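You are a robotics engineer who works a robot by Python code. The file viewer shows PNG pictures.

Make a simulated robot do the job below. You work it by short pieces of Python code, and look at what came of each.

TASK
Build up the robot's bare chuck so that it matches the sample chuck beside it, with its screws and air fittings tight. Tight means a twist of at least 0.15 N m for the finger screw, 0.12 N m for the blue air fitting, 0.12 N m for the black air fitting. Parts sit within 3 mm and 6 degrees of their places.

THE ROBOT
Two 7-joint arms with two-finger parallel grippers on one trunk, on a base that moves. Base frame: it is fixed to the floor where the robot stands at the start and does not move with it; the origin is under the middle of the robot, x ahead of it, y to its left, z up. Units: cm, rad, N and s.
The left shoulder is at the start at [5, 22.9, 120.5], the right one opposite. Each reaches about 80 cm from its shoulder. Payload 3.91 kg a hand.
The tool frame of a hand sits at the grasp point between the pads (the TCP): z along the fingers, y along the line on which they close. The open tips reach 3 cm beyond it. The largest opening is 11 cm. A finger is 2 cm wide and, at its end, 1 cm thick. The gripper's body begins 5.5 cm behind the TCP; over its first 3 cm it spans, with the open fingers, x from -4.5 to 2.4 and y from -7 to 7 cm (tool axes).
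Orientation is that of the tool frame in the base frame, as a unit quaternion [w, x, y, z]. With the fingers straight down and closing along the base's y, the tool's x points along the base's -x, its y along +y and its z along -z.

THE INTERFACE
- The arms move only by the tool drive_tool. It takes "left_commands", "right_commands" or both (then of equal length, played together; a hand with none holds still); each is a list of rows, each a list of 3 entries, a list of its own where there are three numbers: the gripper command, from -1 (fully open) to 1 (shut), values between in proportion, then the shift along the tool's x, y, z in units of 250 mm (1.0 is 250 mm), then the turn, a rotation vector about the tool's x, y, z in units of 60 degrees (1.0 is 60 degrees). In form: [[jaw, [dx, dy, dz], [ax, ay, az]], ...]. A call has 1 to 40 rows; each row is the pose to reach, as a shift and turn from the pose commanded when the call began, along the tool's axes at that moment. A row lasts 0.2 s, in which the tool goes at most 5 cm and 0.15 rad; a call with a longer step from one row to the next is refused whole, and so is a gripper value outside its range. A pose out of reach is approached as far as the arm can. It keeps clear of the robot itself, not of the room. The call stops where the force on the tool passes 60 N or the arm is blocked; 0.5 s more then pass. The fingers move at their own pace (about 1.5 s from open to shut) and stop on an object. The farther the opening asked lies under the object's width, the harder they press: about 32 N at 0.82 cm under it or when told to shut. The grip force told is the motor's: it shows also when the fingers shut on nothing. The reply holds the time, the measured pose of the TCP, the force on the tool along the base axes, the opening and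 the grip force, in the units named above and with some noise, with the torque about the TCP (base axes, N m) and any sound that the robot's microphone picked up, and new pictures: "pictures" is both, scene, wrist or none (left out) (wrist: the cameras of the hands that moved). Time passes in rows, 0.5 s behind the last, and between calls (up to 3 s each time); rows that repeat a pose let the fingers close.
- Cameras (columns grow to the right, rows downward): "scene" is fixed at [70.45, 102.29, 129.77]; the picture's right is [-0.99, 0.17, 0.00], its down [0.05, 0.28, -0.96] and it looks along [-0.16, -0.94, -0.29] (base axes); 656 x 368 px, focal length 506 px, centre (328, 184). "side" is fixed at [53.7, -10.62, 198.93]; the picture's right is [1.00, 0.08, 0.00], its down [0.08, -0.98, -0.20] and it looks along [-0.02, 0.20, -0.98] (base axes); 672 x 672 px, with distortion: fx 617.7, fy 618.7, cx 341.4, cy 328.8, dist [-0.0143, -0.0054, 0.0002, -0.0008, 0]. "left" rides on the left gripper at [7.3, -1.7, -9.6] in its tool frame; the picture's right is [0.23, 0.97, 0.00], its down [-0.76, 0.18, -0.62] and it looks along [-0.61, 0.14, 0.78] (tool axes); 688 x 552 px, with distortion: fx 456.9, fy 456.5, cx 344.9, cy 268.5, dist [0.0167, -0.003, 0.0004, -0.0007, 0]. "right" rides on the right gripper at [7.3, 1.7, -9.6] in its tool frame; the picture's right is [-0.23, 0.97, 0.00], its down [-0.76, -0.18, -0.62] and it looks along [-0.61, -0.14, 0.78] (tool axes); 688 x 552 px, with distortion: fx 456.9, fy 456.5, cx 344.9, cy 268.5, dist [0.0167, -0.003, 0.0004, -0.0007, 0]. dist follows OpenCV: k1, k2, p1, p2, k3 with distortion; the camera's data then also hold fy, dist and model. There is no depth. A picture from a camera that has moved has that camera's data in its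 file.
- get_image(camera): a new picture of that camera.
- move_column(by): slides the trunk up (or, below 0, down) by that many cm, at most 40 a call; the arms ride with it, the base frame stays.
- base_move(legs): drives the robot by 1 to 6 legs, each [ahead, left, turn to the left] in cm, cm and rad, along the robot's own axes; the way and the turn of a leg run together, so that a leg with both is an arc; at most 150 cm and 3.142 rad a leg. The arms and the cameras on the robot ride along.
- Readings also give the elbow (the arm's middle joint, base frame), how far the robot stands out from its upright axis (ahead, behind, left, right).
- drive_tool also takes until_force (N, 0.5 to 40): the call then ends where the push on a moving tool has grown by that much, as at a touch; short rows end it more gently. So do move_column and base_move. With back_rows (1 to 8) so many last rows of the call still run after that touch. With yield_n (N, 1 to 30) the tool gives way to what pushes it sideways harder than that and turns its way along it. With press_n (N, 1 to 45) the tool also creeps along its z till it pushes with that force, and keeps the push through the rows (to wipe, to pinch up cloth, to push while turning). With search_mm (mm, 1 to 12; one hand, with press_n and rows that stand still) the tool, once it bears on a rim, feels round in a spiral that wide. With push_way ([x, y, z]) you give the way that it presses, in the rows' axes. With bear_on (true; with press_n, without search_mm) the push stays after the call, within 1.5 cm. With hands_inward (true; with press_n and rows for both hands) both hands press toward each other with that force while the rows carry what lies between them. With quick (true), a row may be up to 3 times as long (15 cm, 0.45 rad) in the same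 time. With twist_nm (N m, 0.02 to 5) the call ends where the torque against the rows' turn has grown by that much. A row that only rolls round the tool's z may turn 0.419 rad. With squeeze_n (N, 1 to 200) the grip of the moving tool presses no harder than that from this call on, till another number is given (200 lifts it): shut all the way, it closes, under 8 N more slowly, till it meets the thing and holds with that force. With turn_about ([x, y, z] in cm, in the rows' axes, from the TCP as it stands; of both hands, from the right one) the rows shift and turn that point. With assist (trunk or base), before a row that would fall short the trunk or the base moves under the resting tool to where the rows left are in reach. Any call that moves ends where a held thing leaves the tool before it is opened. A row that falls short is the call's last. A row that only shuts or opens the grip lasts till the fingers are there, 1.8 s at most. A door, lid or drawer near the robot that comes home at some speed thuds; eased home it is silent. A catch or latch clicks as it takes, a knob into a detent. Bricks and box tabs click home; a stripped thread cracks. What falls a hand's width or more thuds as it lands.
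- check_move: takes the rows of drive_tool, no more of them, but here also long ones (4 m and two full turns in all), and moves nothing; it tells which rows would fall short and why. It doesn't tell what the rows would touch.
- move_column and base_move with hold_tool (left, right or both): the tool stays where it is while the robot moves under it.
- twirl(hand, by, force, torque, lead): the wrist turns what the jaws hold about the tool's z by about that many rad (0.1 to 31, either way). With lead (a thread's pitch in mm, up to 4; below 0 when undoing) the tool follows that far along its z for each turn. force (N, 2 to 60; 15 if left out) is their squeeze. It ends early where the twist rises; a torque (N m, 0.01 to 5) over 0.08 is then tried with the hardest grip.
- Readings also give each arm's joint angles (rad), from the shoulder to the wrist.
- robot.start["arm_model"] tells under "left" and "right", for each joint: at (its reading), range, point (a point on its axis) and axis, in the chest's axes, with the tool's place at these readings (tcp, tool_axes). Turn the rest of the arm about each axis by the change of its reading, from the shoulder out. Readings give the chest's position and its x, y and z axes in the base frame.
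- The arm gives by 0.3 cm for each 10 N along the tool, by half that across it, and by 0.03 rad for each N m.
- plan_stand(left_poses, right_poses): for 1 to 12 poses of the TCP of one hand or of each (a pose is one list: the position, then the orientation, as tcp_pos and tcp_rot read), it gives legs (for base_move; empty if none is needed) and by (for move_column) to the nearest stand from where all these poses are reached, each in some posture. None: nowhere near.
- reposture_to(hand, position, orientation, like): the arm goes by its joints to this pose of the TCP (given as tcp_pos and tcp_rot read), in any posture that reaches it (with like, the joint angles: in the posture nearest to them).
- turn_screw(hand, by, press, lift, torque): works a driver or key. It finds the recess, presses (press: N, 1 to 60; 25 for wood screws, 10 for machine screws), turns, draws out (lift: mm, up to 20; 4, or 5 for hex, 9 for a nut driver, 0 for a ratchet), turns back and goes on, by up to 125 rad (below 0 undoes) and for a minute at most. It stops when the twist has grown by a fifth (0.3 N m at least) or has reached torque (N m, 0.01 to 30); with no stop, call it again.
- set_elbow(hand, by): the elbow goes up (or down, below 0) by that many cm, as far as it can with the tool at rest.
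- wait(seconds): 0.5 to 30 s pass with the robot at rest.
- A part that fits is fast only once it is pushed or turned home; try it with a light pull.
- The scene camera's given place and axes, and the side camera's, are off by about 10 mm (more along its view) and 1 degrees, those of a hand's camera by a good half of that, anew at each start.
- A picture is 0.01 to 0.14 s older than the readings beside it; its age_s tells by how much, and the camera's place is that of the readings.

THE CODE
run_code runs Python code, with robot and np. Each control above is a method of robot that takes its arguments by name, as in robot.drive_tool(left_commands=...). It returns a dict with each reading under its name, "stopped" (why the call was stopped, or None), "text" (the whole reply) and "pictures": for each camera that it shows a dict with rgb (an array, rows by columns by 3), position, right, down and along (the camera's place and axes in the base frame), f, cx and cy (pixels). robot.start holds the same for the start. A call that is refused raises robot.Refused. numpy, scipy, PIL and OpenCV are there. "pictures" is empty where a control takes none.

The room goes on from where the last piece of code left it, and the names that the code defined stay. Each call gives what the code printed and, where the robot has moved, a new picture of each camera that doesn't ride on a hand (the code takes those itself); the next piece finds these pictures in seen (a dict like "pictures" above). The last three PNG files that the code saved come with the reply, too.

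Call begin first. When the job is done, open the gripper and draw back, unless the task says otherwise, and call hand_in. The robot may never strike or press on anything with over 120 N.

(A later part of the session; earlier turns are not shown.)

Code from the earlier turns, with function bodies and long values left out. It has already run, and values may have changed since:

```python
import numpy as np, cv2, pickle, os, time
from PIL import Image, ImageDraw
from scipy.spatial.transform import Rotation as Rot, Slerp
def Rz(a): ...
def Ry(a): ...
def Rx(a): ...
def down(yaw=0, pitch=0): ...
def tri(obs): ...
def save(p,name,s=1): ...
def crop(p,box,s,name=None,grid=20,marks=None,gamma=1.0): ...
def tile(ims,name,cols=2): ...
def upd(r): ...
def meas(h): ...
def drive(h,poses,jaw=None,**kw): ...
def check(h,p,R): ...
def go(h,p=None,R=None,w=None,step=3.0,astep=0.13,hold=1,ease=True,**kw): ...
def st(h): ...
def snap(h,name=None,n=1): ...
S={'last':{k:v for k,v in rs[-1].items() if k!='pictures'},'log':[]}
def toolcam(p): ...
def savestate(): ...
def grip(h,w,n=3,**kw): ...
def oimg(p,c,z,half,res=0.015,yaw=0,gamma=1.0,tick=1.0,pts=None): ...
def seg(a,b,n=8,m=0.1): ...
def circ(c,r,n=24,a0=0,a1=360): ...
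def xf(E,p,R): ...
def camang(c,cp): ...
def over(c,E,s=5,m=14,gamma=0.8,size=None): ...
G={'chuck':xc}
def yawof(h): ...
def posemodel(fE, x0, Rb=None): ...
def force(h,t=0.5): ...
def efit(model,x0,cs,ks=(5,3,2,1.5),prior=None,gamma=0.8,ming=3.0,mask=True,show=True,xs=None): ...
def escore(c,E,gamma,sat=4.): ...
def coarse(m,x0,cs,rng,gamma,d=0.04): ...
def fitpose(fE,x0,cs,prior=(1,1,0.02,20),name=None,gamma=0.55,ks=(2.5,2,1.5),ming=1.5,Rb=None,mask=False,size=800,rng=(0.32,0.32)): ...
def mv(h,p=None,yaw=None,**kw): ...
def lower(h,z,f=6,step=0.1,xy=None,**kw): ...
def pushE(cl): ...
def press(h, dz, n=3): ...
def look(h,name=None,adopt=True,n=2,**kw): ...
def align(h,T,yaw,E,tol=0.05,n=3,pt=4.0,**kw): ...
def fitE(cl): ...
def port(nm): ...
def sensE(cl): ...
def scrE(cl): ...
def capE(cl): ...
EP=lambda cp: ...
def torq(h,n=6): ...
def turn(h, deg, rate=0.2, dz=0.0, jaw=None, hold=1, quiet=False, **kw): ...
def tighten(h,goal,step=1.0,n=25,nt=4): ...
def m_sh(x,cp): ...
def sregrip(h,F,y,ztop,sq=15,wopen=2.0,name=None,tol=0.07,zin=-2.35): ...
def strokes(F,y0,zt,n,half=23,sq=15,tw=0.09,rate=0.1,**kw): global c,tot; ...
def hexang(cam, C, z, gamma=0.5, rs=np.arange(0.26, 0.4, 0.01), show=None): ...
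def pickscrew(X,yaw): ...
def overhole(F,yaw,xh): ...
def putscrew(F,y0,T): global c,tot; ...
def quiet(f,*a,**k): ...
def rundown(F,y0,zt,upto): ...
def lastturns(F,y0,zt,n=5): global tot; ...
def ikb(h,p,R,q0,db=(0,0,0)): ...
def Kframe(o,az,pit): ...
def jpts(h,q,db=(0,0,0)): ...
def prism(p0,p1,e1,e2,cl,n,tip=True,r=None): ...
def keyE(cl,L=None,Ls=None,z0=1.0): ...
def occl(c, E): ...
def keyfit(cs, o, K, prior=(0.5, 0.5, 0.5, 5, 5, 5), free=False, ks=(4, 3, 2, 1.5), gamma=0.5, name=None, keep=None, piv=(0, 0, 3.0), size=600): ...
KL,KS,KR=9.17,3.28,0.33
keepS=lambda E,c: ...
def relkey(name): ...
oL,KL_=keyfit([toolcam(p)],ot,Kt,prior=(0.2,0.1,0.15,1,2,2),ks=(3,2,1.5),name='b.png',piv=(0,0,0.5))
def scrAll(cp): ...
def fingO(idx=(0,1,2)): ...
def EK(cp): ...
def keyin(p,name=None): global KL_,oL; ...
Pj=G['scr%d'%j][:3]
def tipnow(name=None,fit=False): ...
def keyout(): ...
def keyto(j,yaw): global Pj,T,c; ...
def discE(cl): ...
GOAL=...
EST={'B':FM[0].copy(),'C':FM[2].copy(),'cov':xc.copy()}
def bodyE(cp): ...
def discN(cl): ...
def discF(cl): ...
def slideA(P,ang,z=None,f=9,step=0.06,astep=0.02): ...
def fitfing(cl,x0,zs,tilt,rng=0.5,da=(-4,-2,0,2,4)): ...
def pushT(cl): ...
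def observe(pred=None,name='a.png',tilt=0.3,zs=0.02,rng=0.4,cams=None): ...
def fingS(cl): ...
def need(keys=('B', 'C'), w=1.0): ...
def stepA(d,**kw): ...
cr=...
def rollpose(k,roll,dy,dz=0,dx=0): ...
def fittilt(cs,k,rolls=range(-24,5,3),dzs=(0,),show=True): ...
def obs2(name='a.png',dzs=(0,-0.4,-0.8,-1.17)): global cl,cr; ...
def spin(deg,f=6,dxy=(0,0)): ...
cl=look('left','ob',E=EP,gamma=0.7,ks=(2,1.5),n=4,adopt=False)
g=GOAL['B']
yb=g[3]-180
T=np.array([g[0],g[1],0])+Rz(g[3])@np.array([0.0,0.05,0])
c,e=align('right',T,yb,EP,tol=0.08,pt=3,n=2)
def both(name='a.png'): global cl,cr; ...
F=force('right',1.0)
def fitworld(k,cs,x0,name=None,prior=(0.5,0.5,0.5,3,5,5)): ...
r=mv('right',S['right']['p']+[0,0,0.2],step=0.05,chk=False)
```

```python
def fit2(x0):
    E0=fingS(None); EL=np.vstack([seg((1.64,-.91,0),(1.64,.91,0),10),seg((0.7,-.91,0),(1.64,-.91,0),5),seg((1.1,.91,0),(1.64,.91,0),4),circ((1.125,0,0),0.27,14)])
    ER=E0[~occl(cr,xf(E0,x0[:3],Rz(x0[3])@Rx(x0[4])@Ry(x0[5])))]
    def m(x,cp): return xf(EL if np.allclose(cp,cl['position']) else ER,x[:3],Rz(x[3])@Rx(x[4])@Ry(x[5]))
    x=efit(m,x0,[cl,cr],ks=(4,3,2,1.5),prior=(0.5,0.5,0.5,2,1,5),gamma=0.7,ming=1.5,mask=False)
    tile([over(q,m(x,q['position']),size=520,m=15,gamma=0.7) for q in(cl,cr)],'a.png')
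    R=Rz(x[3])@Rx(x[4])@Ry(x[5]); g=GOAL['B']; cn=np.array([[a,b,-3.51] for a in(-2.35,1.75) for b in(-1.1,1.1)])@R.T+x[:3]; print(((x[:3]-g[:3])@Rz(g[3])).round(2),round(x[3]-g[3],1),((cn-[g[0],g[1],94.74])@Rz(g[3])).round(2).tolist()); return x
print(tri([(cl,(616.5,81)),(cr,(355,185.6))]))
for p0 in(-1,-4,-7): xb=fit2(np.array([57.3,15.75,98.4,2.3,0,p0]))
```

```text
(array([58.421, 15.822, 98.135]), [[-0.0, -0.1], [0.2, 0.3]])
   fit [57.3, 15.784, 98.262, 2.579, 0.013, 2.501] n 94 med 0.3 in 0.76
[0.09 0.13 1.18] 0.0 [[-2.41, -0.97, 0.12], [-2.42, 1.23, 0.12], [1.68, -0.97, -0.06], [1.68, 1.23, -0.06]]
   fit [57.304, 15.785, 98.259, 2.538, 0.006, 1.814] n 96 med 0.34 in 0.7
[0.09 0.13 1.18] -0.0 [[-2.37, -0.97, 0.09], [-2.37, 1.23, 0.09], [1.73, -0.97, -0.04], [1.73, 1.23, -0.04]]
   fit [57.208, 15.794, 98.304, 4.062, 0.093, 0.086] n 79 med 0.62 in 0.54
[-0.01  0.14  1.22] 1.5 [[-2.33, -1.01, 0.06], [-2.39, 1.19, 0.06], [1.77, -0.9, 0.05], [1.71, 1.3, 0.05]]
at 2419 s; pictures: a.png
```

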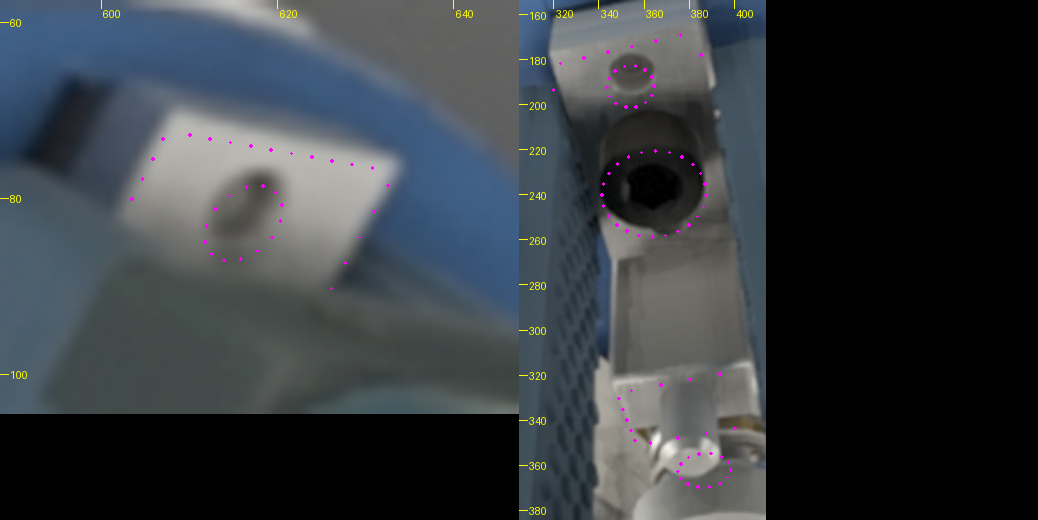

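```python
S['right']['p']=cr['tool'][0].copy(); R=down(yb)
T=S['right']['p']+Rz(g[3])@np.array([-0.03,-0.14,0.0])
drive('right',[(T+[0,0,0.03],R),(T,R),(T,R)]); print(force('right'))
both('a.png'); print(cr['tool'][0]-T)
r=lower('right',T[2]-1.4,f=7.5,step=0.05)
both('b.png'); print(cr['tool'][0])
```

```text
[-0.08  0.03 -3.51]
[ 0.02   0.053 -0.024]
   lower: meas [57.28 15.59 99.26] F [-0.4, 0.8, 1.8] [0.6  0.44 3.  ] T [0.08, 0.13, 0.01] w 1.76
[57.245 15.639 99.38 ]
at 2427 s; pictures: scene, side, a.png, b.png
```

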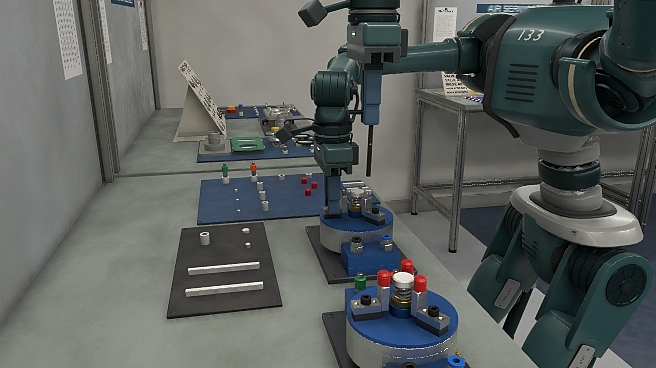

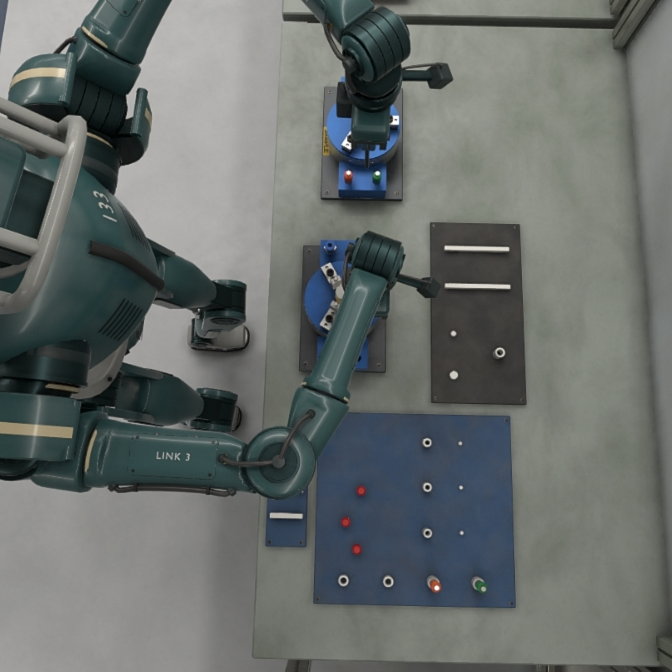

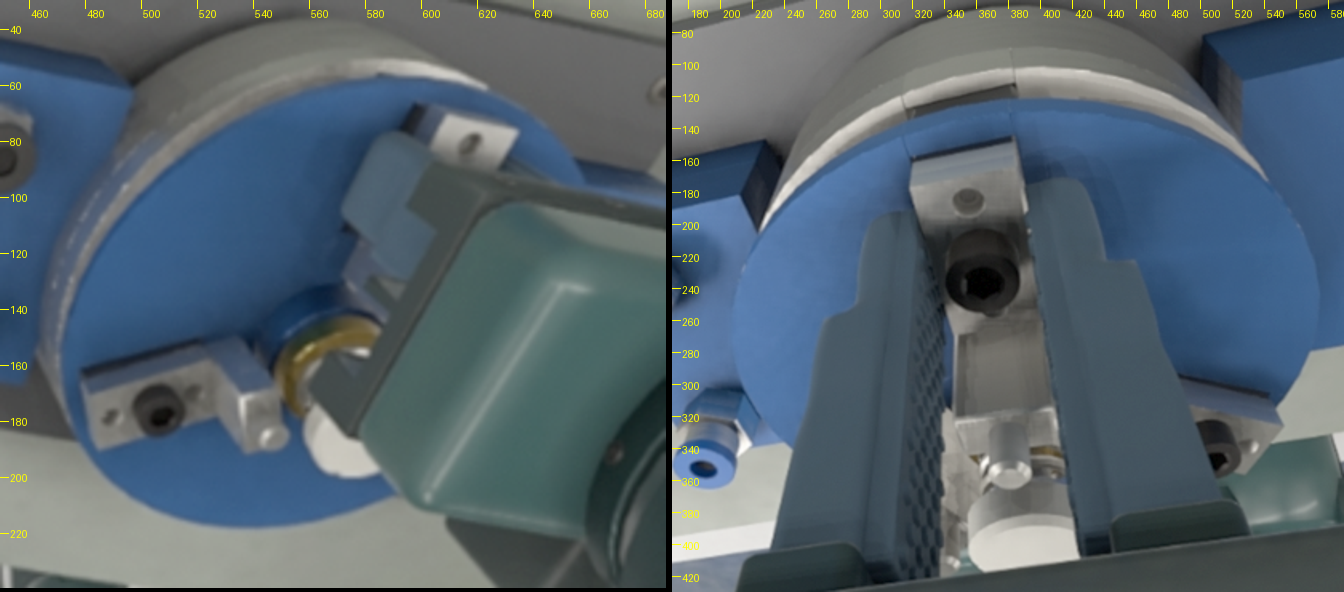

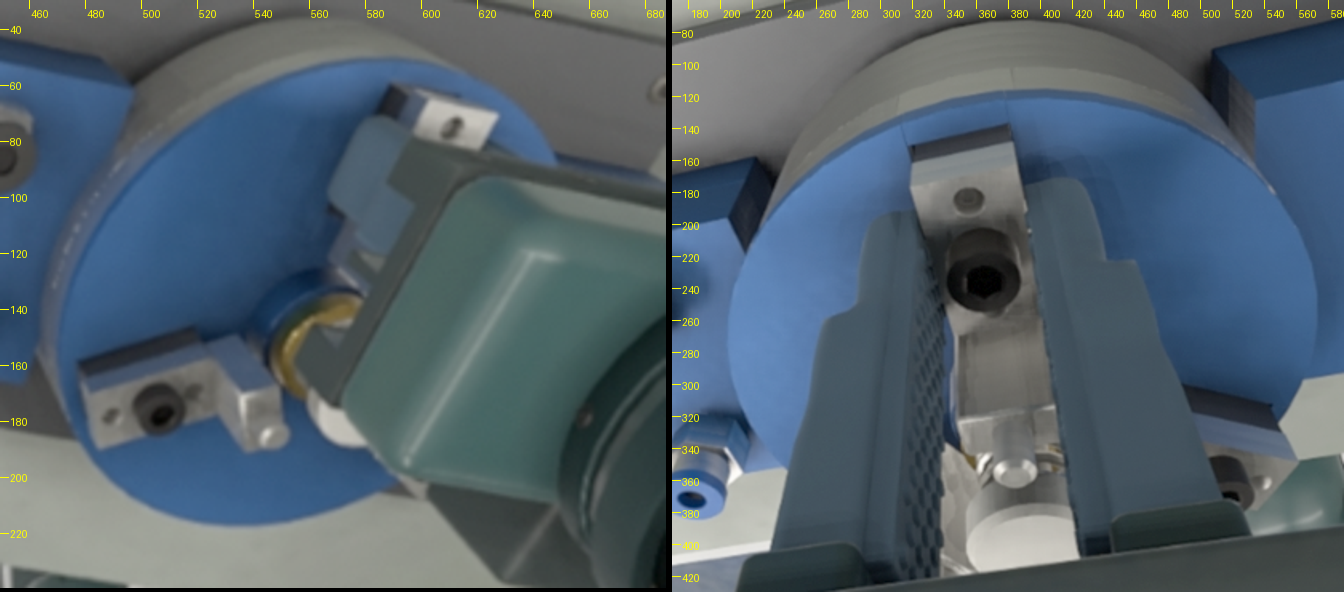

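```python
grip('right',3.0,3,squeeze_n=200)
r=mv('right',S['right']['p']+[0,0,3.0],step=0.3,until_force=3,chk=False); print(force('right')); assert not r['stopped']
mv('right',[*S['right']['p'][:2],106],step=1.5,chk=False,w=6.5)
mv('left',[55,42,119],180,step=2)
V=[]
for k,(p,yw) in enumerate([((55,15.5,106),-180),((53.5,17.5,106),-120),((51.5,17.5,106),-60),((50.2,15.5,106),0),((51.3,13.2,106),60),((53.5,13,106),-240)]):
    if yw==-240: mv('right',[52.6,15.4,107],-90,step=2,hold=0)
    mv('right',p,yw,step=2); force('right')
    V.append(look('right','O%d'%k,E=EP,gamma=0.7,ks=(2,1.5),adopt=False,n=5,verbose=False))
ims=[]
for j,k in((0,'B'),(1,'C'),(2,'A')):
    g=GOAL[k]; vs=[q for q in V if abs((camang(g,q['position'])-g[3]+180)%360-180)<110]
    x=fitpose(fingS,[*g,0,0],vs,prior=(0.5,0.5,0.5,5,3,3),gamma=0.7,ks=(4,3,2,1.5),rng=None,mask=True); print(j,'vs before',(x[:4]-G['fingA'][j][:4]).round(2)); G['fingA'][j]=x[:4].copy()
    xs=fitpose(scrE,[x[0],x[1],97.8,0],vs,prior=(0.3,0.3,0.3,0.001),gamma=0.6,rng=None); G['scr%d'%j]=xs
    for q in vs[:4]:
        xx,_=quiet(fitpose,scrE,xs,[q],prior=(0.3,0.3,0.001,0.001),gamma=0.6,rng=None); print('    hex',hexang(q,xx,xs[2]-0.03)[:2]); ims.append(oimg(q,xx,xs[2],0.75,res=0.005,gamma=0.45,tick=10))
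    ims+= [Image.new('RGB',(10,10))]*(4-len(vs[:4]))
tile(ims,'a.png',4)
xc=fitpose(discE,[52.63,15.41,95.22,0,0,0],V,prior=(0.5,0.5,0.5,0.001,3,3),gamma=0.8,ks=(4,3,2,1.5),rng=None,mask=True)
xp=fitpose(pushE,[52.62,15.4,99.9,0,0,0],V,prior=(0.5,0.5,0.5,0.001,2,2),gamma=0.8,ks=(5,3,2,1.5),rng=None,mask=True)
tile([Image.fromarray(q['rgb']).crop((130,20,590,400)) for q in V],'b.png',3)
```

```text
[ 0.14 -0.38 -0.18]
   fit [57.339, 15.618, 97.055, 2.165, 0.37, -1.613] n 271 med 0.48 in 0.69
0 vs before [ 0.11 -0.06 -0.06 -0.26]
   fit [57.305, 15.612, 97.803, -0.0] n 114 med 0.27 in 0.82
    hex (np.float32(25.818941), np.float64(51.0))
    hex (np.float32(27.54531), np.float64(2.0))
    hex (np.float32(31.183815), np.float64(21.0))
   fit [50.063, 19.396, 97.064, 121.907, -0.074, -1.472] n 266 med 0.57 in 0.58
1 vs before [-0.04  0.09  0.01 -0.93]
   fit [50.093, 19.363, 97.794, 0.0] n 113 med 0.34 in 0.77
    hex (np.float32(29.112148), np.float64(54.0))
    hex (np.float32(28.23408), np.float64(58.0))
    hex (np.float32(32.812153), np.float64(57.0))
   fit [50.493, 11.312, 97.035, 242.706, -0.024, -1.473] n 275 med 0.49 in 0.63
2 vs before [-0.11  0.04 -0.03 -0.67]
   fit [50.488, 11.306, 97.773, -0.0] n 114 med 0.31 in 0.84
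    hex (np.float32(27.504622), np.float64(12.0))
    hex (np.float32(32.79752), np.float64(14.0))
    hex (np.float32(35.17878), np.float64(11.0))
   fit [52.638, 15.46, 95.211, -0.0, 0.234, -0.078] n 265 med 0.25 in 0.87
   fit [52.581, 15.488, 99.901, 0.0, 0.091, -0.158] n 263 med 0.31 in 0.85
at 2462 s; pictures: scene, side, a.png, b.png
```

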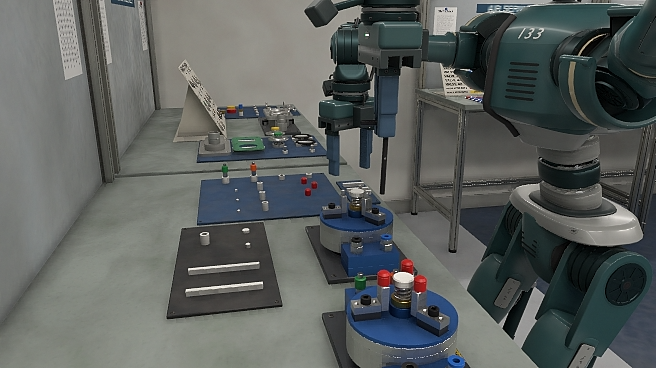

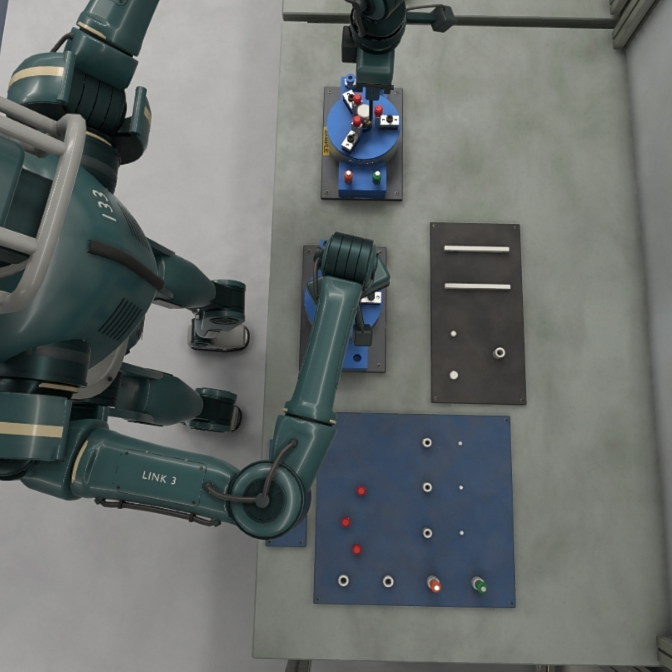

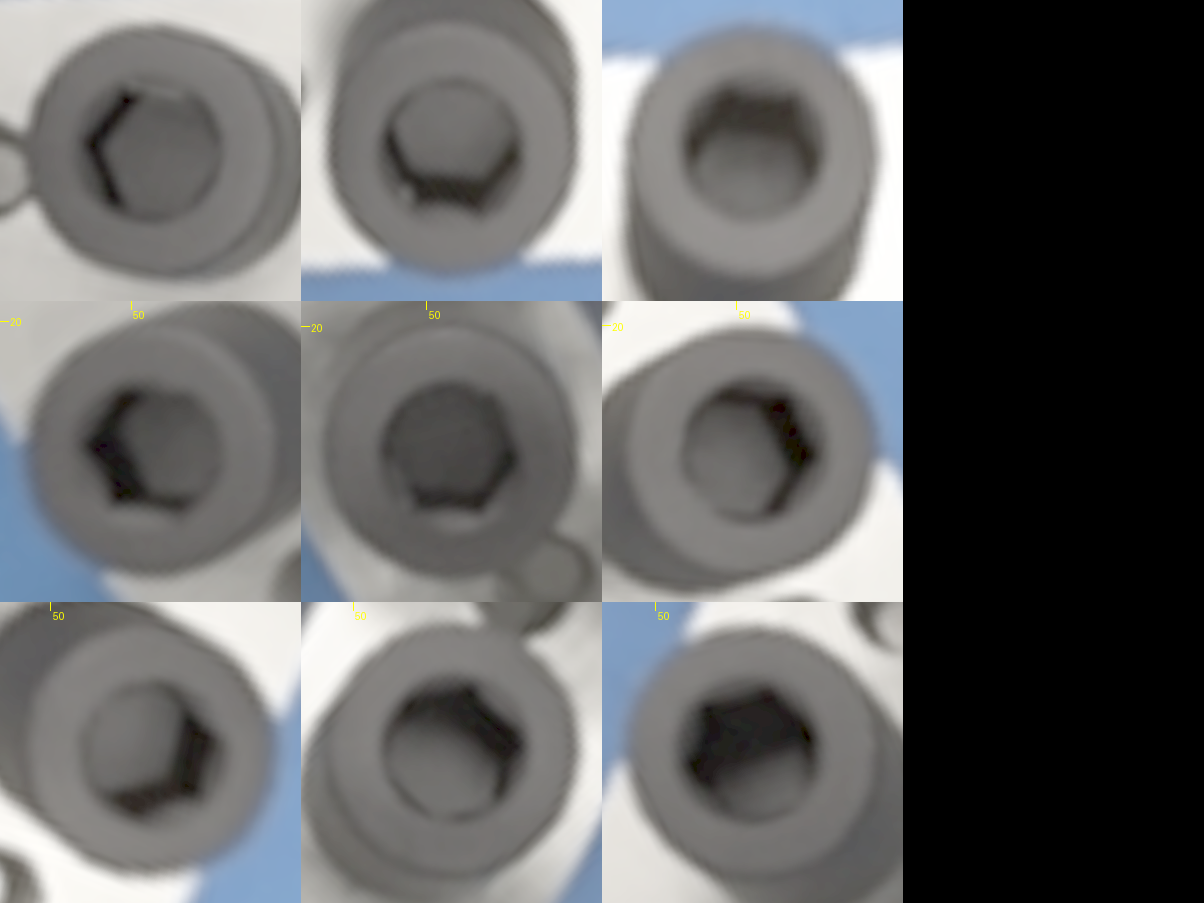

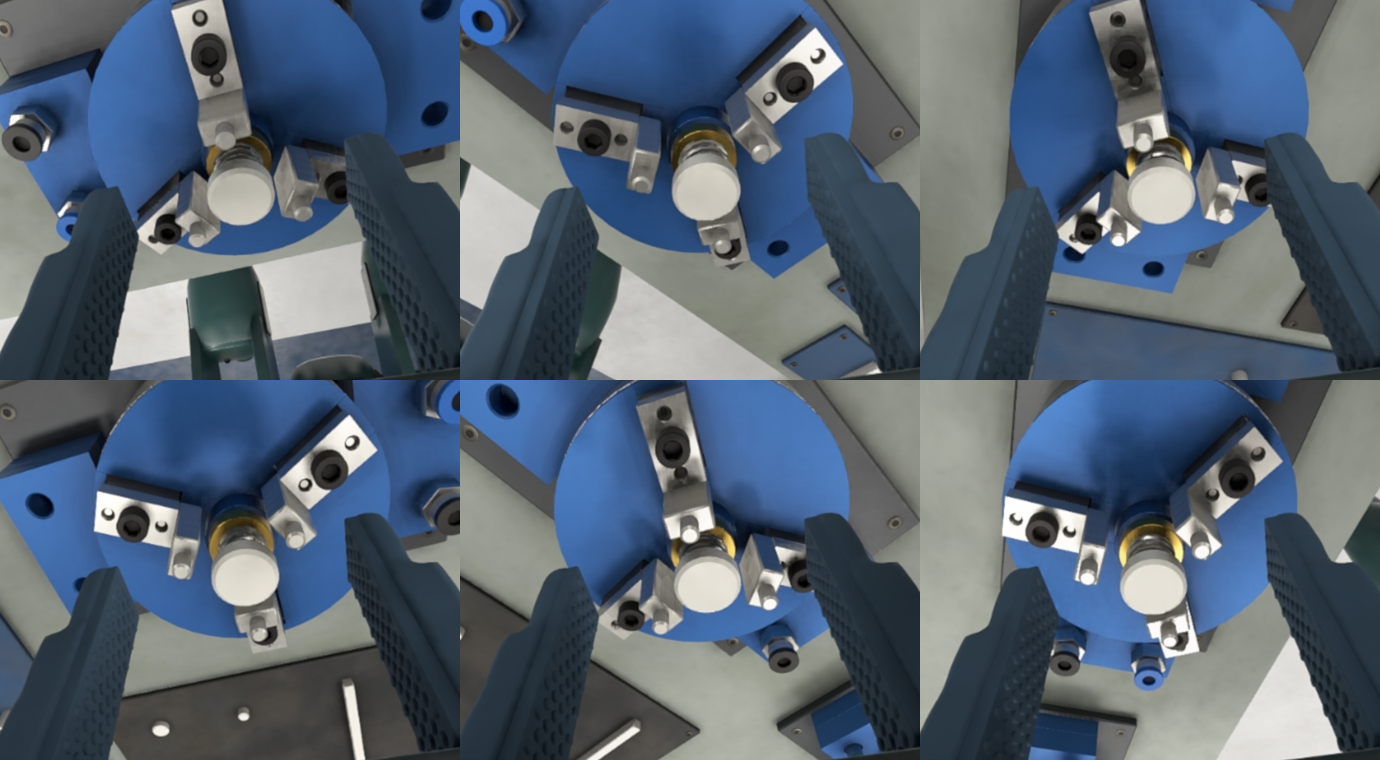

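```python
G['hex']={0:55.,1:56.,2:12.}; G['cov2'][:3]=xc[:3]
def fingO1(cl): return np.vstack([seg((1.64,-.91,0),(1.64,.91,0),14),seg((-1.5,-.91,0),(1.64,-.91,0),8),seg((-1.5,.91,0),(1.64,.91,0),8),circ((1.125,0,0),0.285,12),circ((0,0,0.73),0.635,24)])
for j in range(3):
    g=G['fingA'][j]; vs=[q for q in V if abs((camang(g,q['position'])-g[3]+180)%360-180)<110]
    G['fingA'][j]=fitpose(fingO1,g,vs,prior=(0.5,0.5,0.5,5),gamma=0.7,ks=(3,2,1.5),rng=None,mask=True)
src='''
_align0=align if '_align0' not in globals() else _align0
def align(h,T,yaw,E,**kw):
    assert np.linalg.norm(np.array(T)-meas(h)[0])<0.6,'align: too far from the aim'
    return _align0(h,T,yaw,E,**kw)
def must(r,h,lim=1.5):
    F=force(h)
    assert not r['stopped'],r['stopped']
    assert np.abs(F).max()<lim,('force',F)
    return F
'''
open('lib7.py','a').write(src); exec(src); savestate()
mv('right',[*S['right']['p'][:2],112],step=2,hold=0,chk=False)
mv('right',[62,-20,114],-250,step=3)
mv('left',[54,32,116],116,step=2,astep=0.1); print(force('left')); st('left')
p=snap('left','kL7',5)
oL,KL_=keyfit([toolcam(p)],oL,KL_,prior=(0.2,0.1,0.2,1,3,3),ks=(5,3,2,1.5),name='b.png',piv=(0,0,0.5)); keyin(p,'b.png')
```

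```text
fit [57.342, 15.613, 97.063, 2.229] n 191 med 0.29 in 0.77
   fit [50.072, 19.396, 97.078, 122.786] n 192 med 0.51 in 0.63
   fit [50.498, 11.325, 97.038, 242.769] n 196 med 0.34 in 0.72
[-0.31 -0.25 -0.31]
left cmd [ 53.96  31.97 116.  ] meas [ 53.87  31.92 115.99] dR [-0.06 -0.1  -0.08] F [-0.31, -0.25, -0.31] T [0.01, 0.02, 0.02] w 0.57 g 31.7 q [2.17, 0.81, -1.95, 1.84, -1.16, 1.55, -0.18] cz 122.71
   fit [-0.036, -0.026, 0.146, 0.434, 0.61, 0.467] n 79 med 0.2 in 0.85
   fit [-0.01, 0.001, 0.02, 0.003, 0.014, 0.051] n 81 med 0.19 in 0.86
   key in hand [-0.293  0.09   1.554] [ 0.02  1.55 -0.13] tip [-0.045  0.087 10.72 ]
at 2471 s; pictures: scene, side, b.png
```

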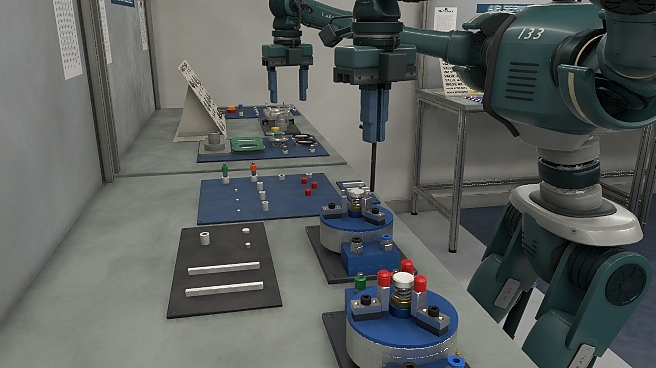

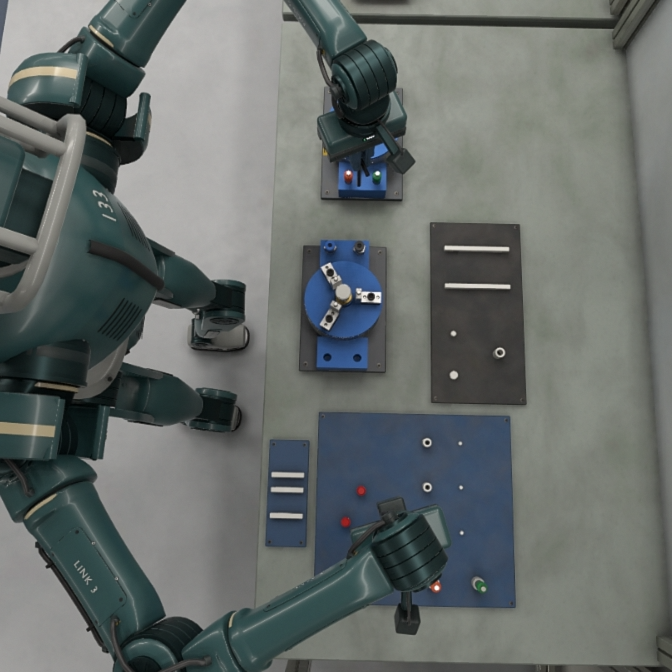

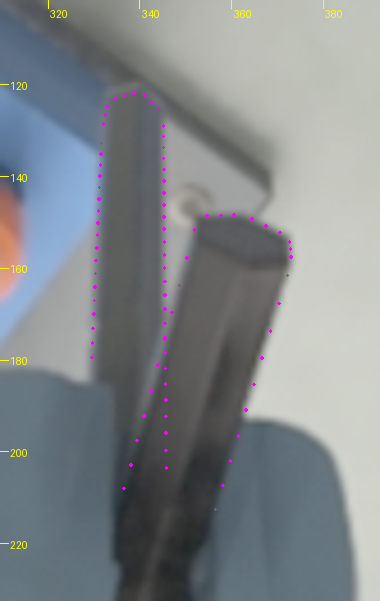

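```python
mv('left',[54,19,114],176,step=2,astep=0.1); force('left')
Rv=Rx(35)@down(-270); print(check('right',[55,0,109],Rv)['text'])
mv('right',[57,-8,112],-270,w=8,step=2,hold=0)
go('right',[55,0,109],Rv,step=2,astep=0.1); force('right')
cr=look('right','kR3',E=EK,gamma=0.7,ks=(3,2,1.5),n=5,adopt=False); cl=look('left','kL8',E=EK,gamma=0.7,ks=(3,2,1.5),n=5,adopt=False)
tp,tR=cl['tool']
ow,Kw=keyfit([cl,cr],tp+tR@oL,tR@KL_,prior=(0.3,0.2,0.3,2,3,3),ks=(4,3,2,1.5),name='b.png',piv=(0,0,0.5),keep=lambda E,c:(E[:,2]>1.9)|(E[:,0]>1.5))
o2,K2_=tR.T@(ow-tp),tR.T@Kw; print(o2,np.degrees(Rot.from_matrix(K2_).as_rotvec()),'tip',o2+K2_@[0,0,KL]); save(cr,'a.png')
```

```text
every row is in reach
   loc []  edges 232 med 0.31 tool [ 55.031  -0.027 109.069] -cmd [ 0.031 -0.027  0.069] dR [ 0.09 -0.05 -0.17]
   loc ['Hs1', 'Hs2', 'Pnl', 'Pnr', 'Snr'] [0.1, 0.1, 0.3, 0.1, 0.3] edges 215 med 0.26 tool [ 54.095  19.08  114.033] -cmd [ 0.071  0.074 -0.018] dR [ 0.04 -0.04 -0.08]
   fit [0.082, -0.032, -0.169, 0.017, 0.124, 0.099] n 139 med 0.35 in 0.75
[-0.217  0.058  1.382] [ 0.035  1.675 -0.028] tip [ 0.051  0.053 10.548]
at 2480 s; pictures: scene, side, b.png, a.png
```

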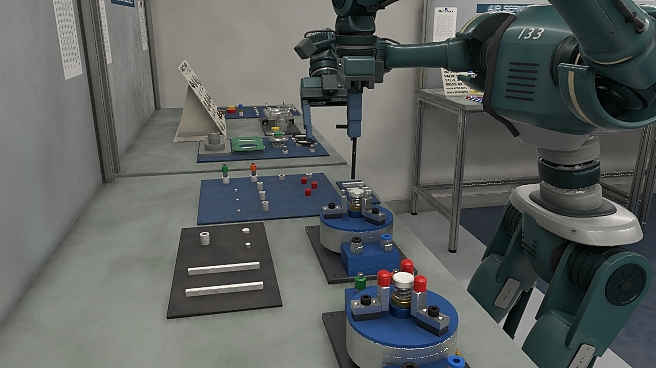

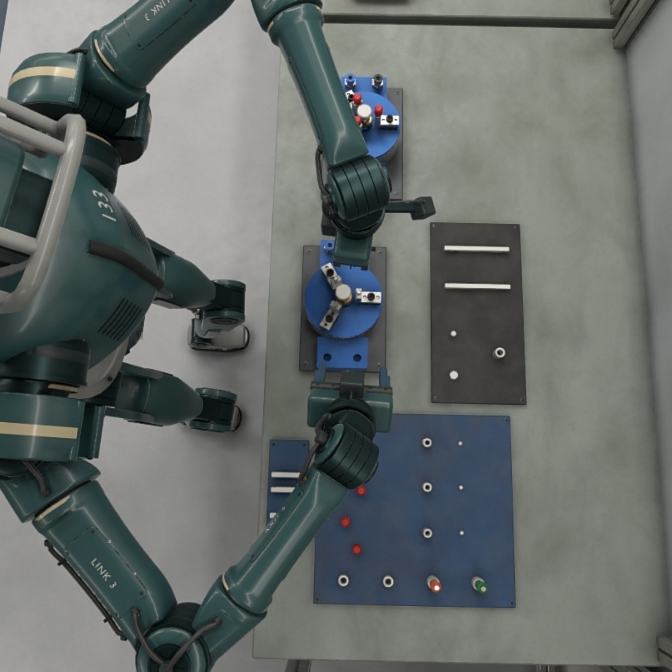

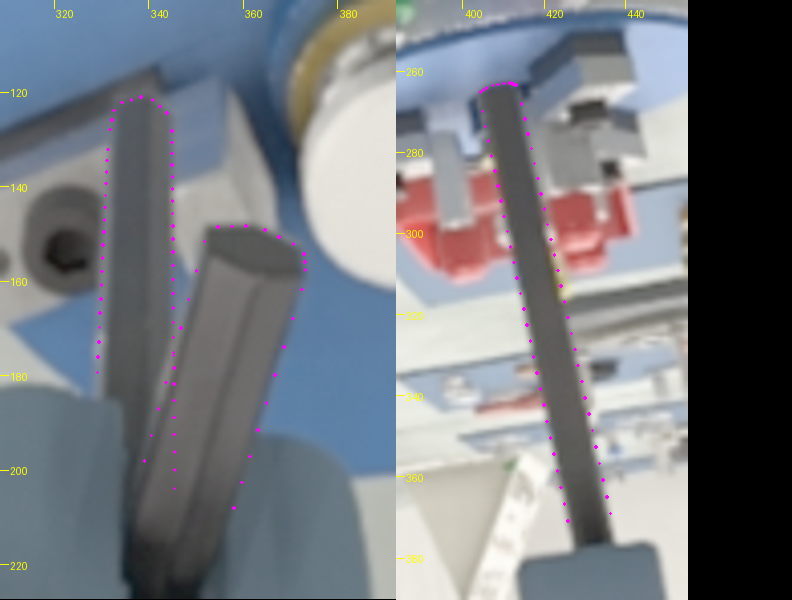

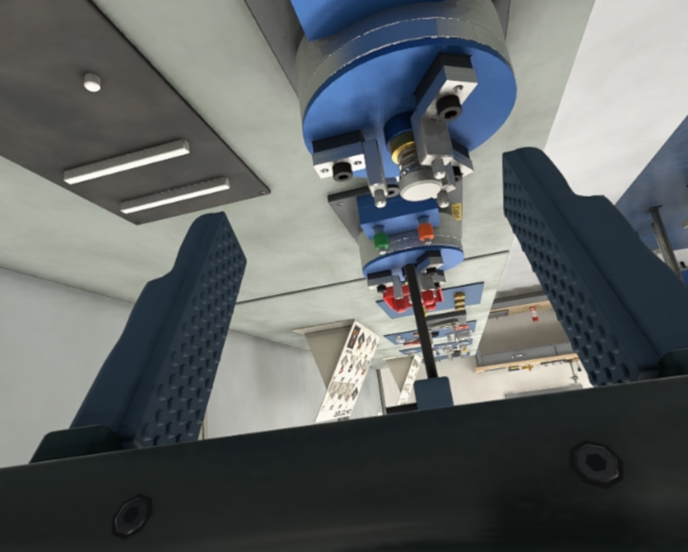

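```python
oL,KL_=o2.copy(),K2_.copy()
go('right',[58,-14,113],down(-270),step=2,astep=0.1); S['right']['yaw']=-270
def keyin(p,name=None):
    global oL,KL_
    (oL,KL_),_=quiet(keyfit,[toolcam(p)],oL,KL_,prior=(0.05,0.05,0.015,0.3,0.3,1),ks=(2,1.5),name=name,piv=(0,0,0.5))
    tip=oL+KL_@[0,0,KL]; print('   key in hand',oL,np.degrees(Rot.from_matrix(KL_).as_rotvec()).round(2),'tip',tip); return tip
def keyto(j,yaw):
    global Pj,T,c
    Pj=G['scr%d'%j][:3]; tip=oL+KL_@[0,0,KL]
    T=Pj+[0,0,4.6]-down(yaw)@tip
    must(mv('left',T,yaw,step=1.5,astep=0.1),'left')
    c=look('left','kl',E=EK,gamma=0.7,ks=(3,2,1.5),n=3); tip=keyin(c)
    T=Pj+[0,0,1.5]-down(yaw)@tip
    must(mv('left',T,yaw,step=0.5,until_force=3),'left')
    c=look('left','kl',E=EK,gamma=0.7,ks=(3,2,1.5),n=3)
    T=Pj+[0,0,0.3]-down(yaw)@tip
    must(mv('left',T,yaw,step=0.3,until_force=3),'left')
    c,e=align('left',T,yaw,EK,tol=0.04,pt=10.5,n=4)
    w,c=tipnow('a.png'); print('tip-screw',w-Pj)
    r=lower('left',T[2]-0.3-0.55,f=2.5,step=0.05,xy=T[:2])
    w,c=tipnow('b.png'); print('tip-screw',w-Pj); return w-Pj
d=keyto(0,175.)
```

```text
loc ['Hs1', 'Hs2', 'Pfr', 'Pnl', 'Pnr', 'Snr', 'Tnl'] [0.2, 0.1, 0.3, 0.1, 0.3, 0.2, 0.4] edges 179 med 0.24 tool [ 57.322  15.703 112.979] -cmd [0.074 0.073 0.019] dR [ 0.   -0.3   0.25]
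   key in hand [-0.226  0.066  1.383] [-0.02  1.82 -0.35] tip [ 0.066  0.068 10.548]
   loc ['Hs1', 'Hs2', 'Kfl', 'Pfl', 'Pfr', 'Pnl', 'Pnr', 'Snr', 'Tnl'] [0.2, 0.1, 0.0, 0.2, 0.2, 1.2, 1.6, 0.1, 0.3] edges 137 med 0.23 tool [ 57.337  15.674 109.891] -cmd [ 0.092 -0.012  0.04 ] dR [ 0.09  0.08 -0.13]
   align [ 0.137 -0.016  0.058] [ 0.08  0.07 -0.14] 8
   align [ 0.028  0.006 -0.022] [ 0.08  0.08 -0.13] 7
tip-screw [-0.027 -0.006  0.325]
  STOP: stopped in row 17 (left hand): the force on the tool changed by as much as was asked; the commanded pose now lies on the row's line, as far along as the tool got
   lower: meas [ 57.21  15.61 108.01] F [-0.4, -0.3, 0.2] [ 0.32 -0.14  0.05] T [0.04, -0.03, 0.0] w 0.57
tip-screw [ 0.003 -0.004 -0.388]
at 2497 s; pictures: scene, side, a.png, b.png
```

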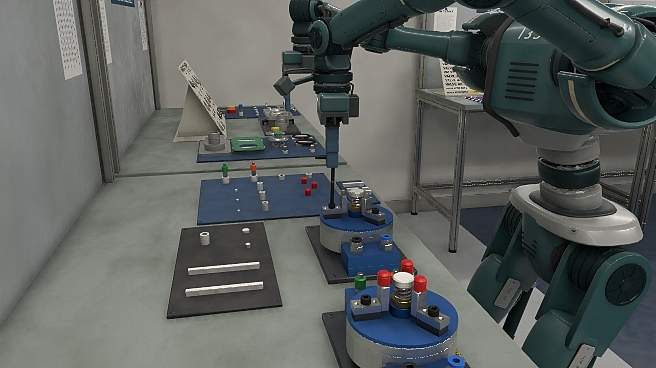

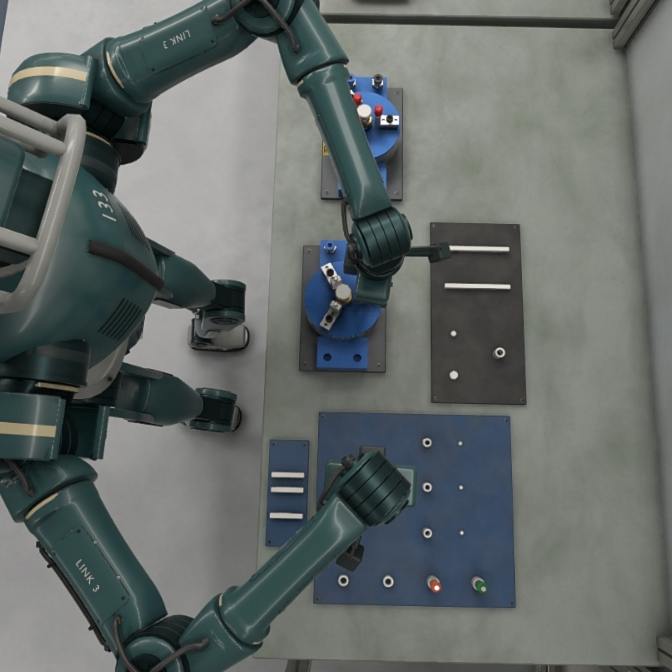

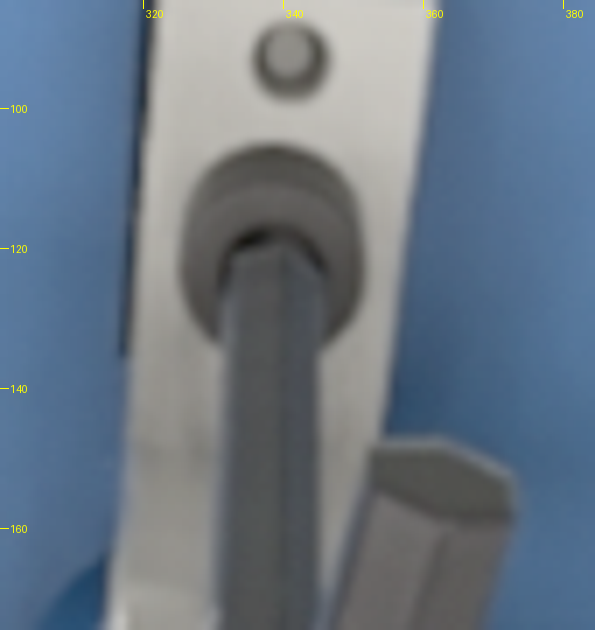

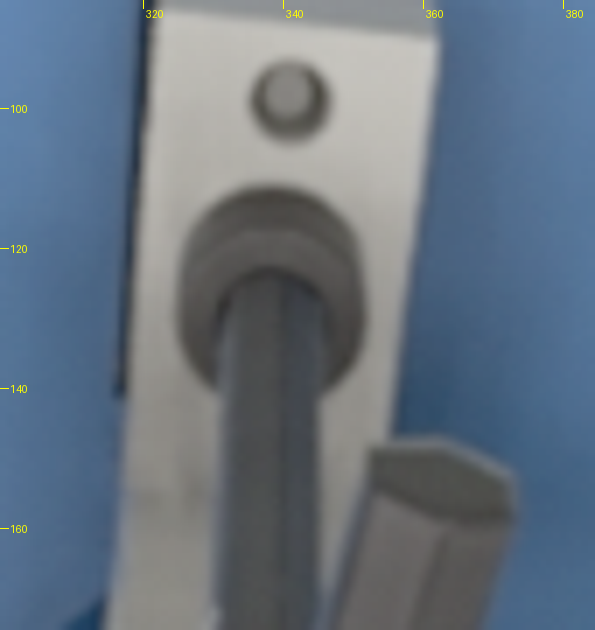

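```python
S['left']['p']=0.5*(S['left']['p']+c['tool'][0])
r=press('left',0.13)
t0=torq('left',6); print('t0',t0)
out=tighten('left',0.24,step=2.5,n=24,nt=4)
print('hold',torq('left',8))
w,c=tipnow('a.png'); print('tip-screw',w-Pj)
```

```text
press: cmd z 107.86 meas [ 57.21  15.6  108.01] F [0.02, 0.11, 2.37] w 0.57 
t0 [ 0.075 -0.02   0.   ]
   yaw 172.4 q7 0.981 Tz -0.010 F [0.52, -0.04, 2.9] w 0.57 32.0
   yaw 169.9 q7 0.942 Tz -0.003 F [0.11, 0.19, 3.26] w 0.57 31.8
   yaw 167.4 q7 0.902 Tz 0.015 F [0.17, -0.37, 3.17] w 0.57 32.1
   yaw 164.9 q7 0.862 Tz 0.080 F [0.57, -0.17, 2.95] w 0.57 32.3
   yaw 162.4 q7 0.817 Tz 0.098 F [0.6, -0.11, 2.87] w 0.57 32.2
   yaw 159.9 q7 0.777 Tz 0.098 F [0.5, -0.24, 2.94] w 0.57 32.2
   yaw 157.4 q7 0.733 Tz 0.117 F [0.46, -0.67, 0.16] w 0.54 31.5
   yaw 154.9 q7 0.688 Tz 0.122 F [0.61, -0.16, 2.87] w 0.54 31.6
   yaw 152.4 q7 0.651 Tz 0.100 F [1.49, -0.96, 2.96] w 0.54 32.3
   yaw 149.9 q7 0.607 Tz 0.143 F [0.42, -1.83, 0.09] w 0.54 32.0
   yaw 147.4 q7 0.564 Tz 0.150 F [0.46, -2.09, -0.26] w 0.54 31.9
   yaw 144.9 q7 0.525 Tz 0.168 F [0.27, -0.7, 2.42] w 0.54 32.3
   yaw 142.4 q7 0.487 Tz 0.145 F [0.25, -0.5, 2.48] w 0.54 31.8
   yaw 139.9 q7 0.440 Tz 0.170 F [0.14, -1.86, 2.82] w 0.54 32.5
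   yaw 137.4 q7 0.405 Tz 0.165 F [0.45, -1.61, 2.77] w 0.54 32.1
   yaw 134.9 q7 0.358 Tz 0.218 F [1.09, -1.79, 3.33] w 0.54 31.9
   yaw 132.4 q7 0.319 Tz 0.182 F [0.75, -1.77, 3.31] w 0.54 32.4
   yaw 129.9 q7 0.281 Tz 0.200 F [0.06, -1.97, 3.49] w 0.54 32.1
   yaw 127.4 q7 0.236 Tz 0.205 F [0.58, -0.9, 3.16] w 0.54 31.4
   yaw 124.9 q7 0.197 Tz 0.212 F [0.94, -1.85, 3.09] w 0.54 31.7
   yaw 122.4 q7 0.152 Tz 0.220 F [-0.54, -2.39, -0.35] w 0.54 32.0
   yaw 119.9 q7 0.115 Tz 0.200 F [0.79, -1.29, 0.46] w 0.54 32.1
   yaw 117.4 q7 0.073 Tz 0.232 F [0.1, -1.11, -0.18] w 0.55 31.3
   yaw 114.9 q7 0.021 Tz 0.235 F [0.46, -1.33, -0.16] w 0.55 32.2
hold [-0.089  0.086  0.222]
tip-screw [-0.102 -0.128 -0.349]
at 2577 s; pictures: scene, side, a.png
```

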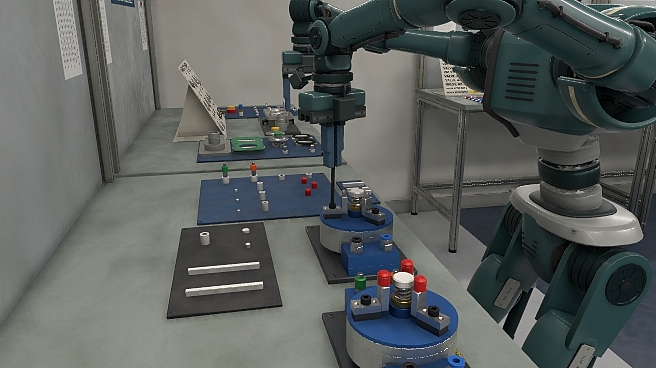

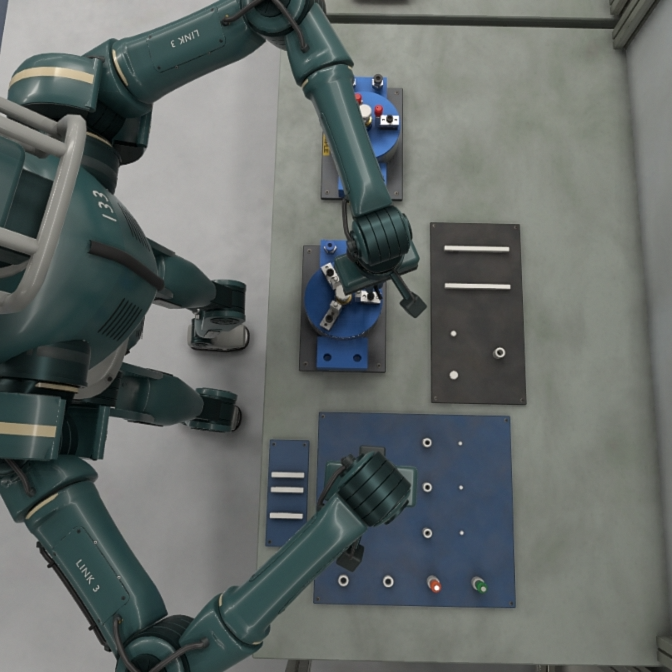

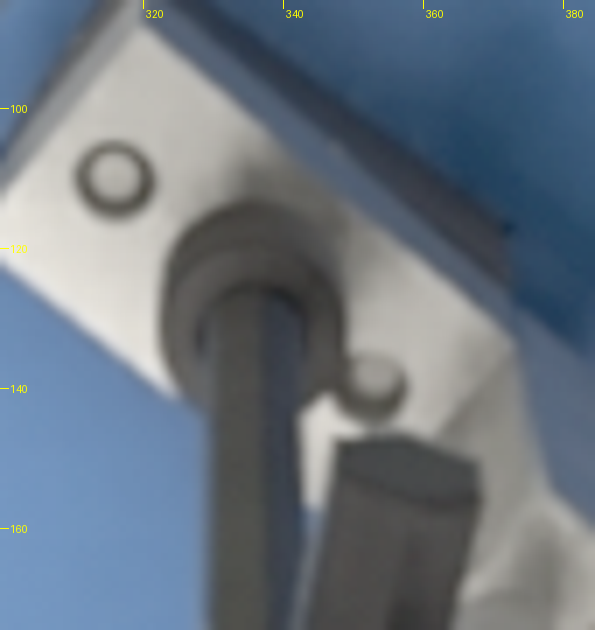

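```python
src='''
def wr(h,n=4):
    a=[upd(robot.wait(seconds=0.5)) for i in range(n)]
    return np.mean([x[h+'_mean force'] for x in a],0),np.mean([x[h+'_wrist_torque'] for x in a],0)
def unwind():
    turn('left',-2.0,rate=0.02,quiet=True)
    for i in range(7):
        F,Tq=wr('left',6); print('   yaw %.1f'%yawof('left'),F.round(2),Tq.round(3))
        if Tq[2]<0.018: break
        turn('left',-1.5,rate=0.02,quiet=True)
    turn('left',-2.0,rate=0.02,quiet=True); F,Tq=wr('left',6); print('   mid-play yaw %.1f'%yawof('left'),F.round(2),Tq.round(3))
def drawout(n=8,dz=0.12):
    for i in range(n):
        p=S['left']['p']; R=S['left']['R']
        drive('left',[(p+[0,0,dz*0.33],R@Rz(0.9)),(p+[0,0,dz*0.66],R@Rz(-0.9)),(p+[0,0,dz],R),(p+[0,0,dz],R)])
        F,Tq=wr('left',2); print('   up',meas('left')[0],F.round(2),Tq.round(3))
        if F[2]<-0.9: print('PULL'); return False
    return True
'''
open('lib7.py','a').write(src); exec(src)
unwind(); ok=drawout()
w,c=tipnow('a.png'); print(ok,'tip-screw',w-Pj)
```

```text
yaw 116.9 [ 0.33 -1.18 -0.04] [-0.073  0.023  0.09 ]
   yaw 118.4 [ 0.28 -0.38  2.59] [-0.022  0.     0.038]
   yaw 119.9 [-0.06 -0.72  0.01] [-0.063  0.002  0.013]
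   mid-play yaw 121.9 [ 0.07 -0.14  2.5 ] [ 0.005 -0.002  0.017]
   up [ 57.21  15.5  107.96] [ 0.01 -0.04 -0.18] [-0.005  0.015  0.01 ]
   up [ 57.08  15.56 108.09] [ 0.09 -0.3  -0.27] [-0.05  -0.005  0.005]
   up [ 57.19  15.7  108.2 ] [-0.36 -0.4  -0.24] [-0.06  -0.015 -0.015]
   up [ 57.12  15.59 108.46] [ 0.05  0.12 -0.27] [ 0.005  0.005 -0.005]
   up [ 57.18  15.68 108.48] [-0.14 -0.02 -0.08] [ 0.025 -0.01   0.01 ]
   up [ 57.2   15.59 108.52] [ 0.16  0.07 -0.25] [ 0.005 -0.005  0.005]
   up [ 57.31  15.59 108.71] [ 0.17  0.33 -0.27] [-0.01   0.02  -0.005]
   up [ 57.22  15.6  108.79] [-0.18 -0.17 -0.12] [-0.015 -0.01   0.015]
True tip-screw [-0.055 -0.051  0.547]
at 2608 s; pictures: scene, side, a.png
```

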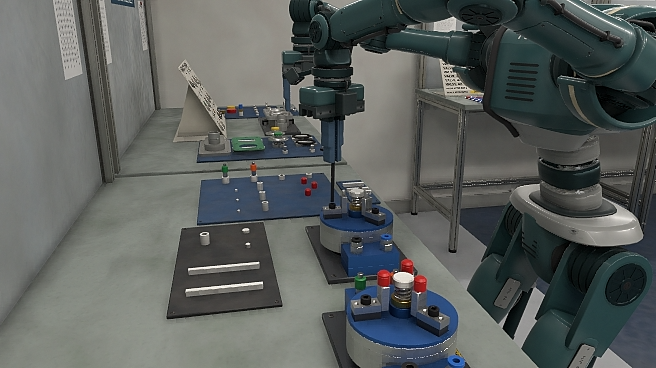

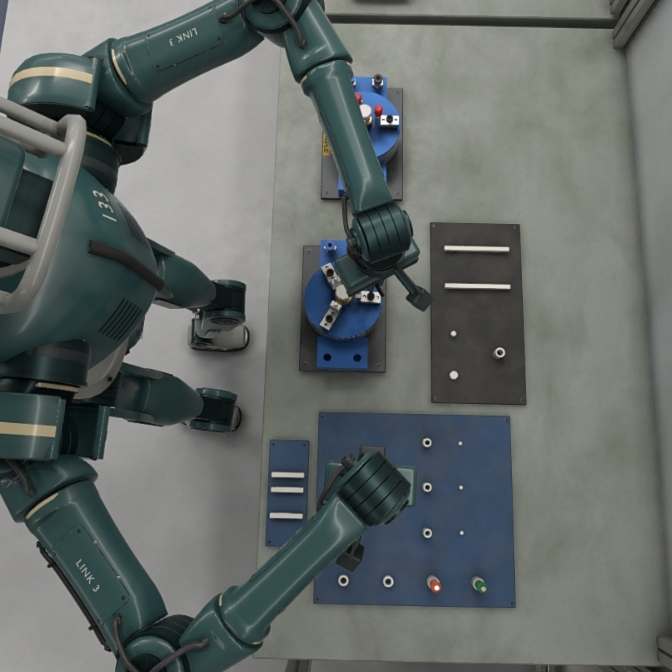

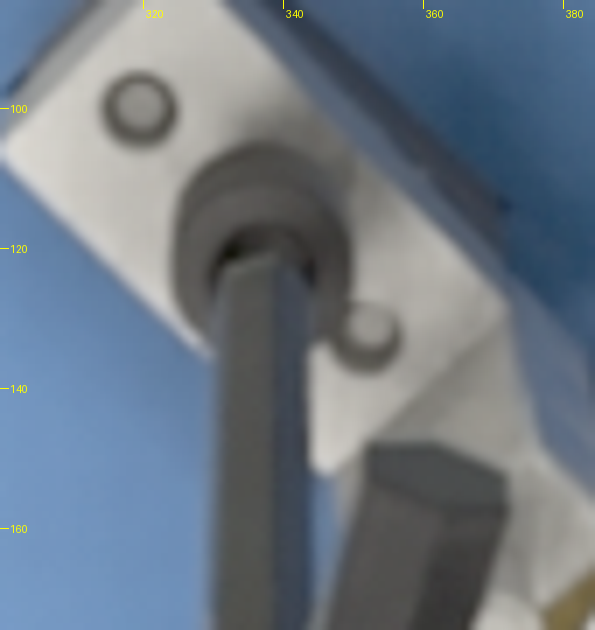

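```python
must(mv('left',[*S['left']['p'][:2],113],step=1,chk=False,until_force=3),'left',1.0)
d=keyto(1,56.)
```

```text
loc ['Pfl', 'Pnl', 'Snr'] [0.3, 0.3, 0.3] edges 168 med 0.41 tool [ 50.28   19.404 112.975] -cmd [0.104 0.006 0.024] dR [-0.05  0.06  0.17]
   key in hand [-0.222  0.062  1.384] [ 0.22  1.31 -0.44] tip [-0.012  0.027 10.551]
   loc ['Cnl', 'Pnl', 'Snr'] [2.3, 0.2, 0.2] edges 159 med 0.39 tool [ 50.126  19.311 109.904] -cmd [ 0.017 -0.027  0.058] dR [-0.    0.07  0.16]
   align [ 0.067  0.01  -0.008] [-0.04  0.12 -0.24] 3
   align [-0.039  0.021 -0.017] [-0.01  0.16 -0.25] 3
   align [0.048 0.004 0.011] [-0.03  0.13  0.16] 2
   align [ 0.02  -0.036  0.05 ] [-0.04  0.16  0.19] 3
tip-screw [-0.023  0.032  0.257]
  STOP: stopped in row 4 (left hand): the force on the tool changed by as much as was asked; the commanded pose now lies on the row's line, as far along as the tool got
   lower: meas [ 50.06  19.29 108.35] F [-0.2, 0.5, 0.4] [0.14 0.01 0.01] T [0.02, -0.01, 0.01] w 0.55
tip-screw [0.072 0.021 0.168]
at 2627 s; pictures: scene, side, a.png, b.png
```

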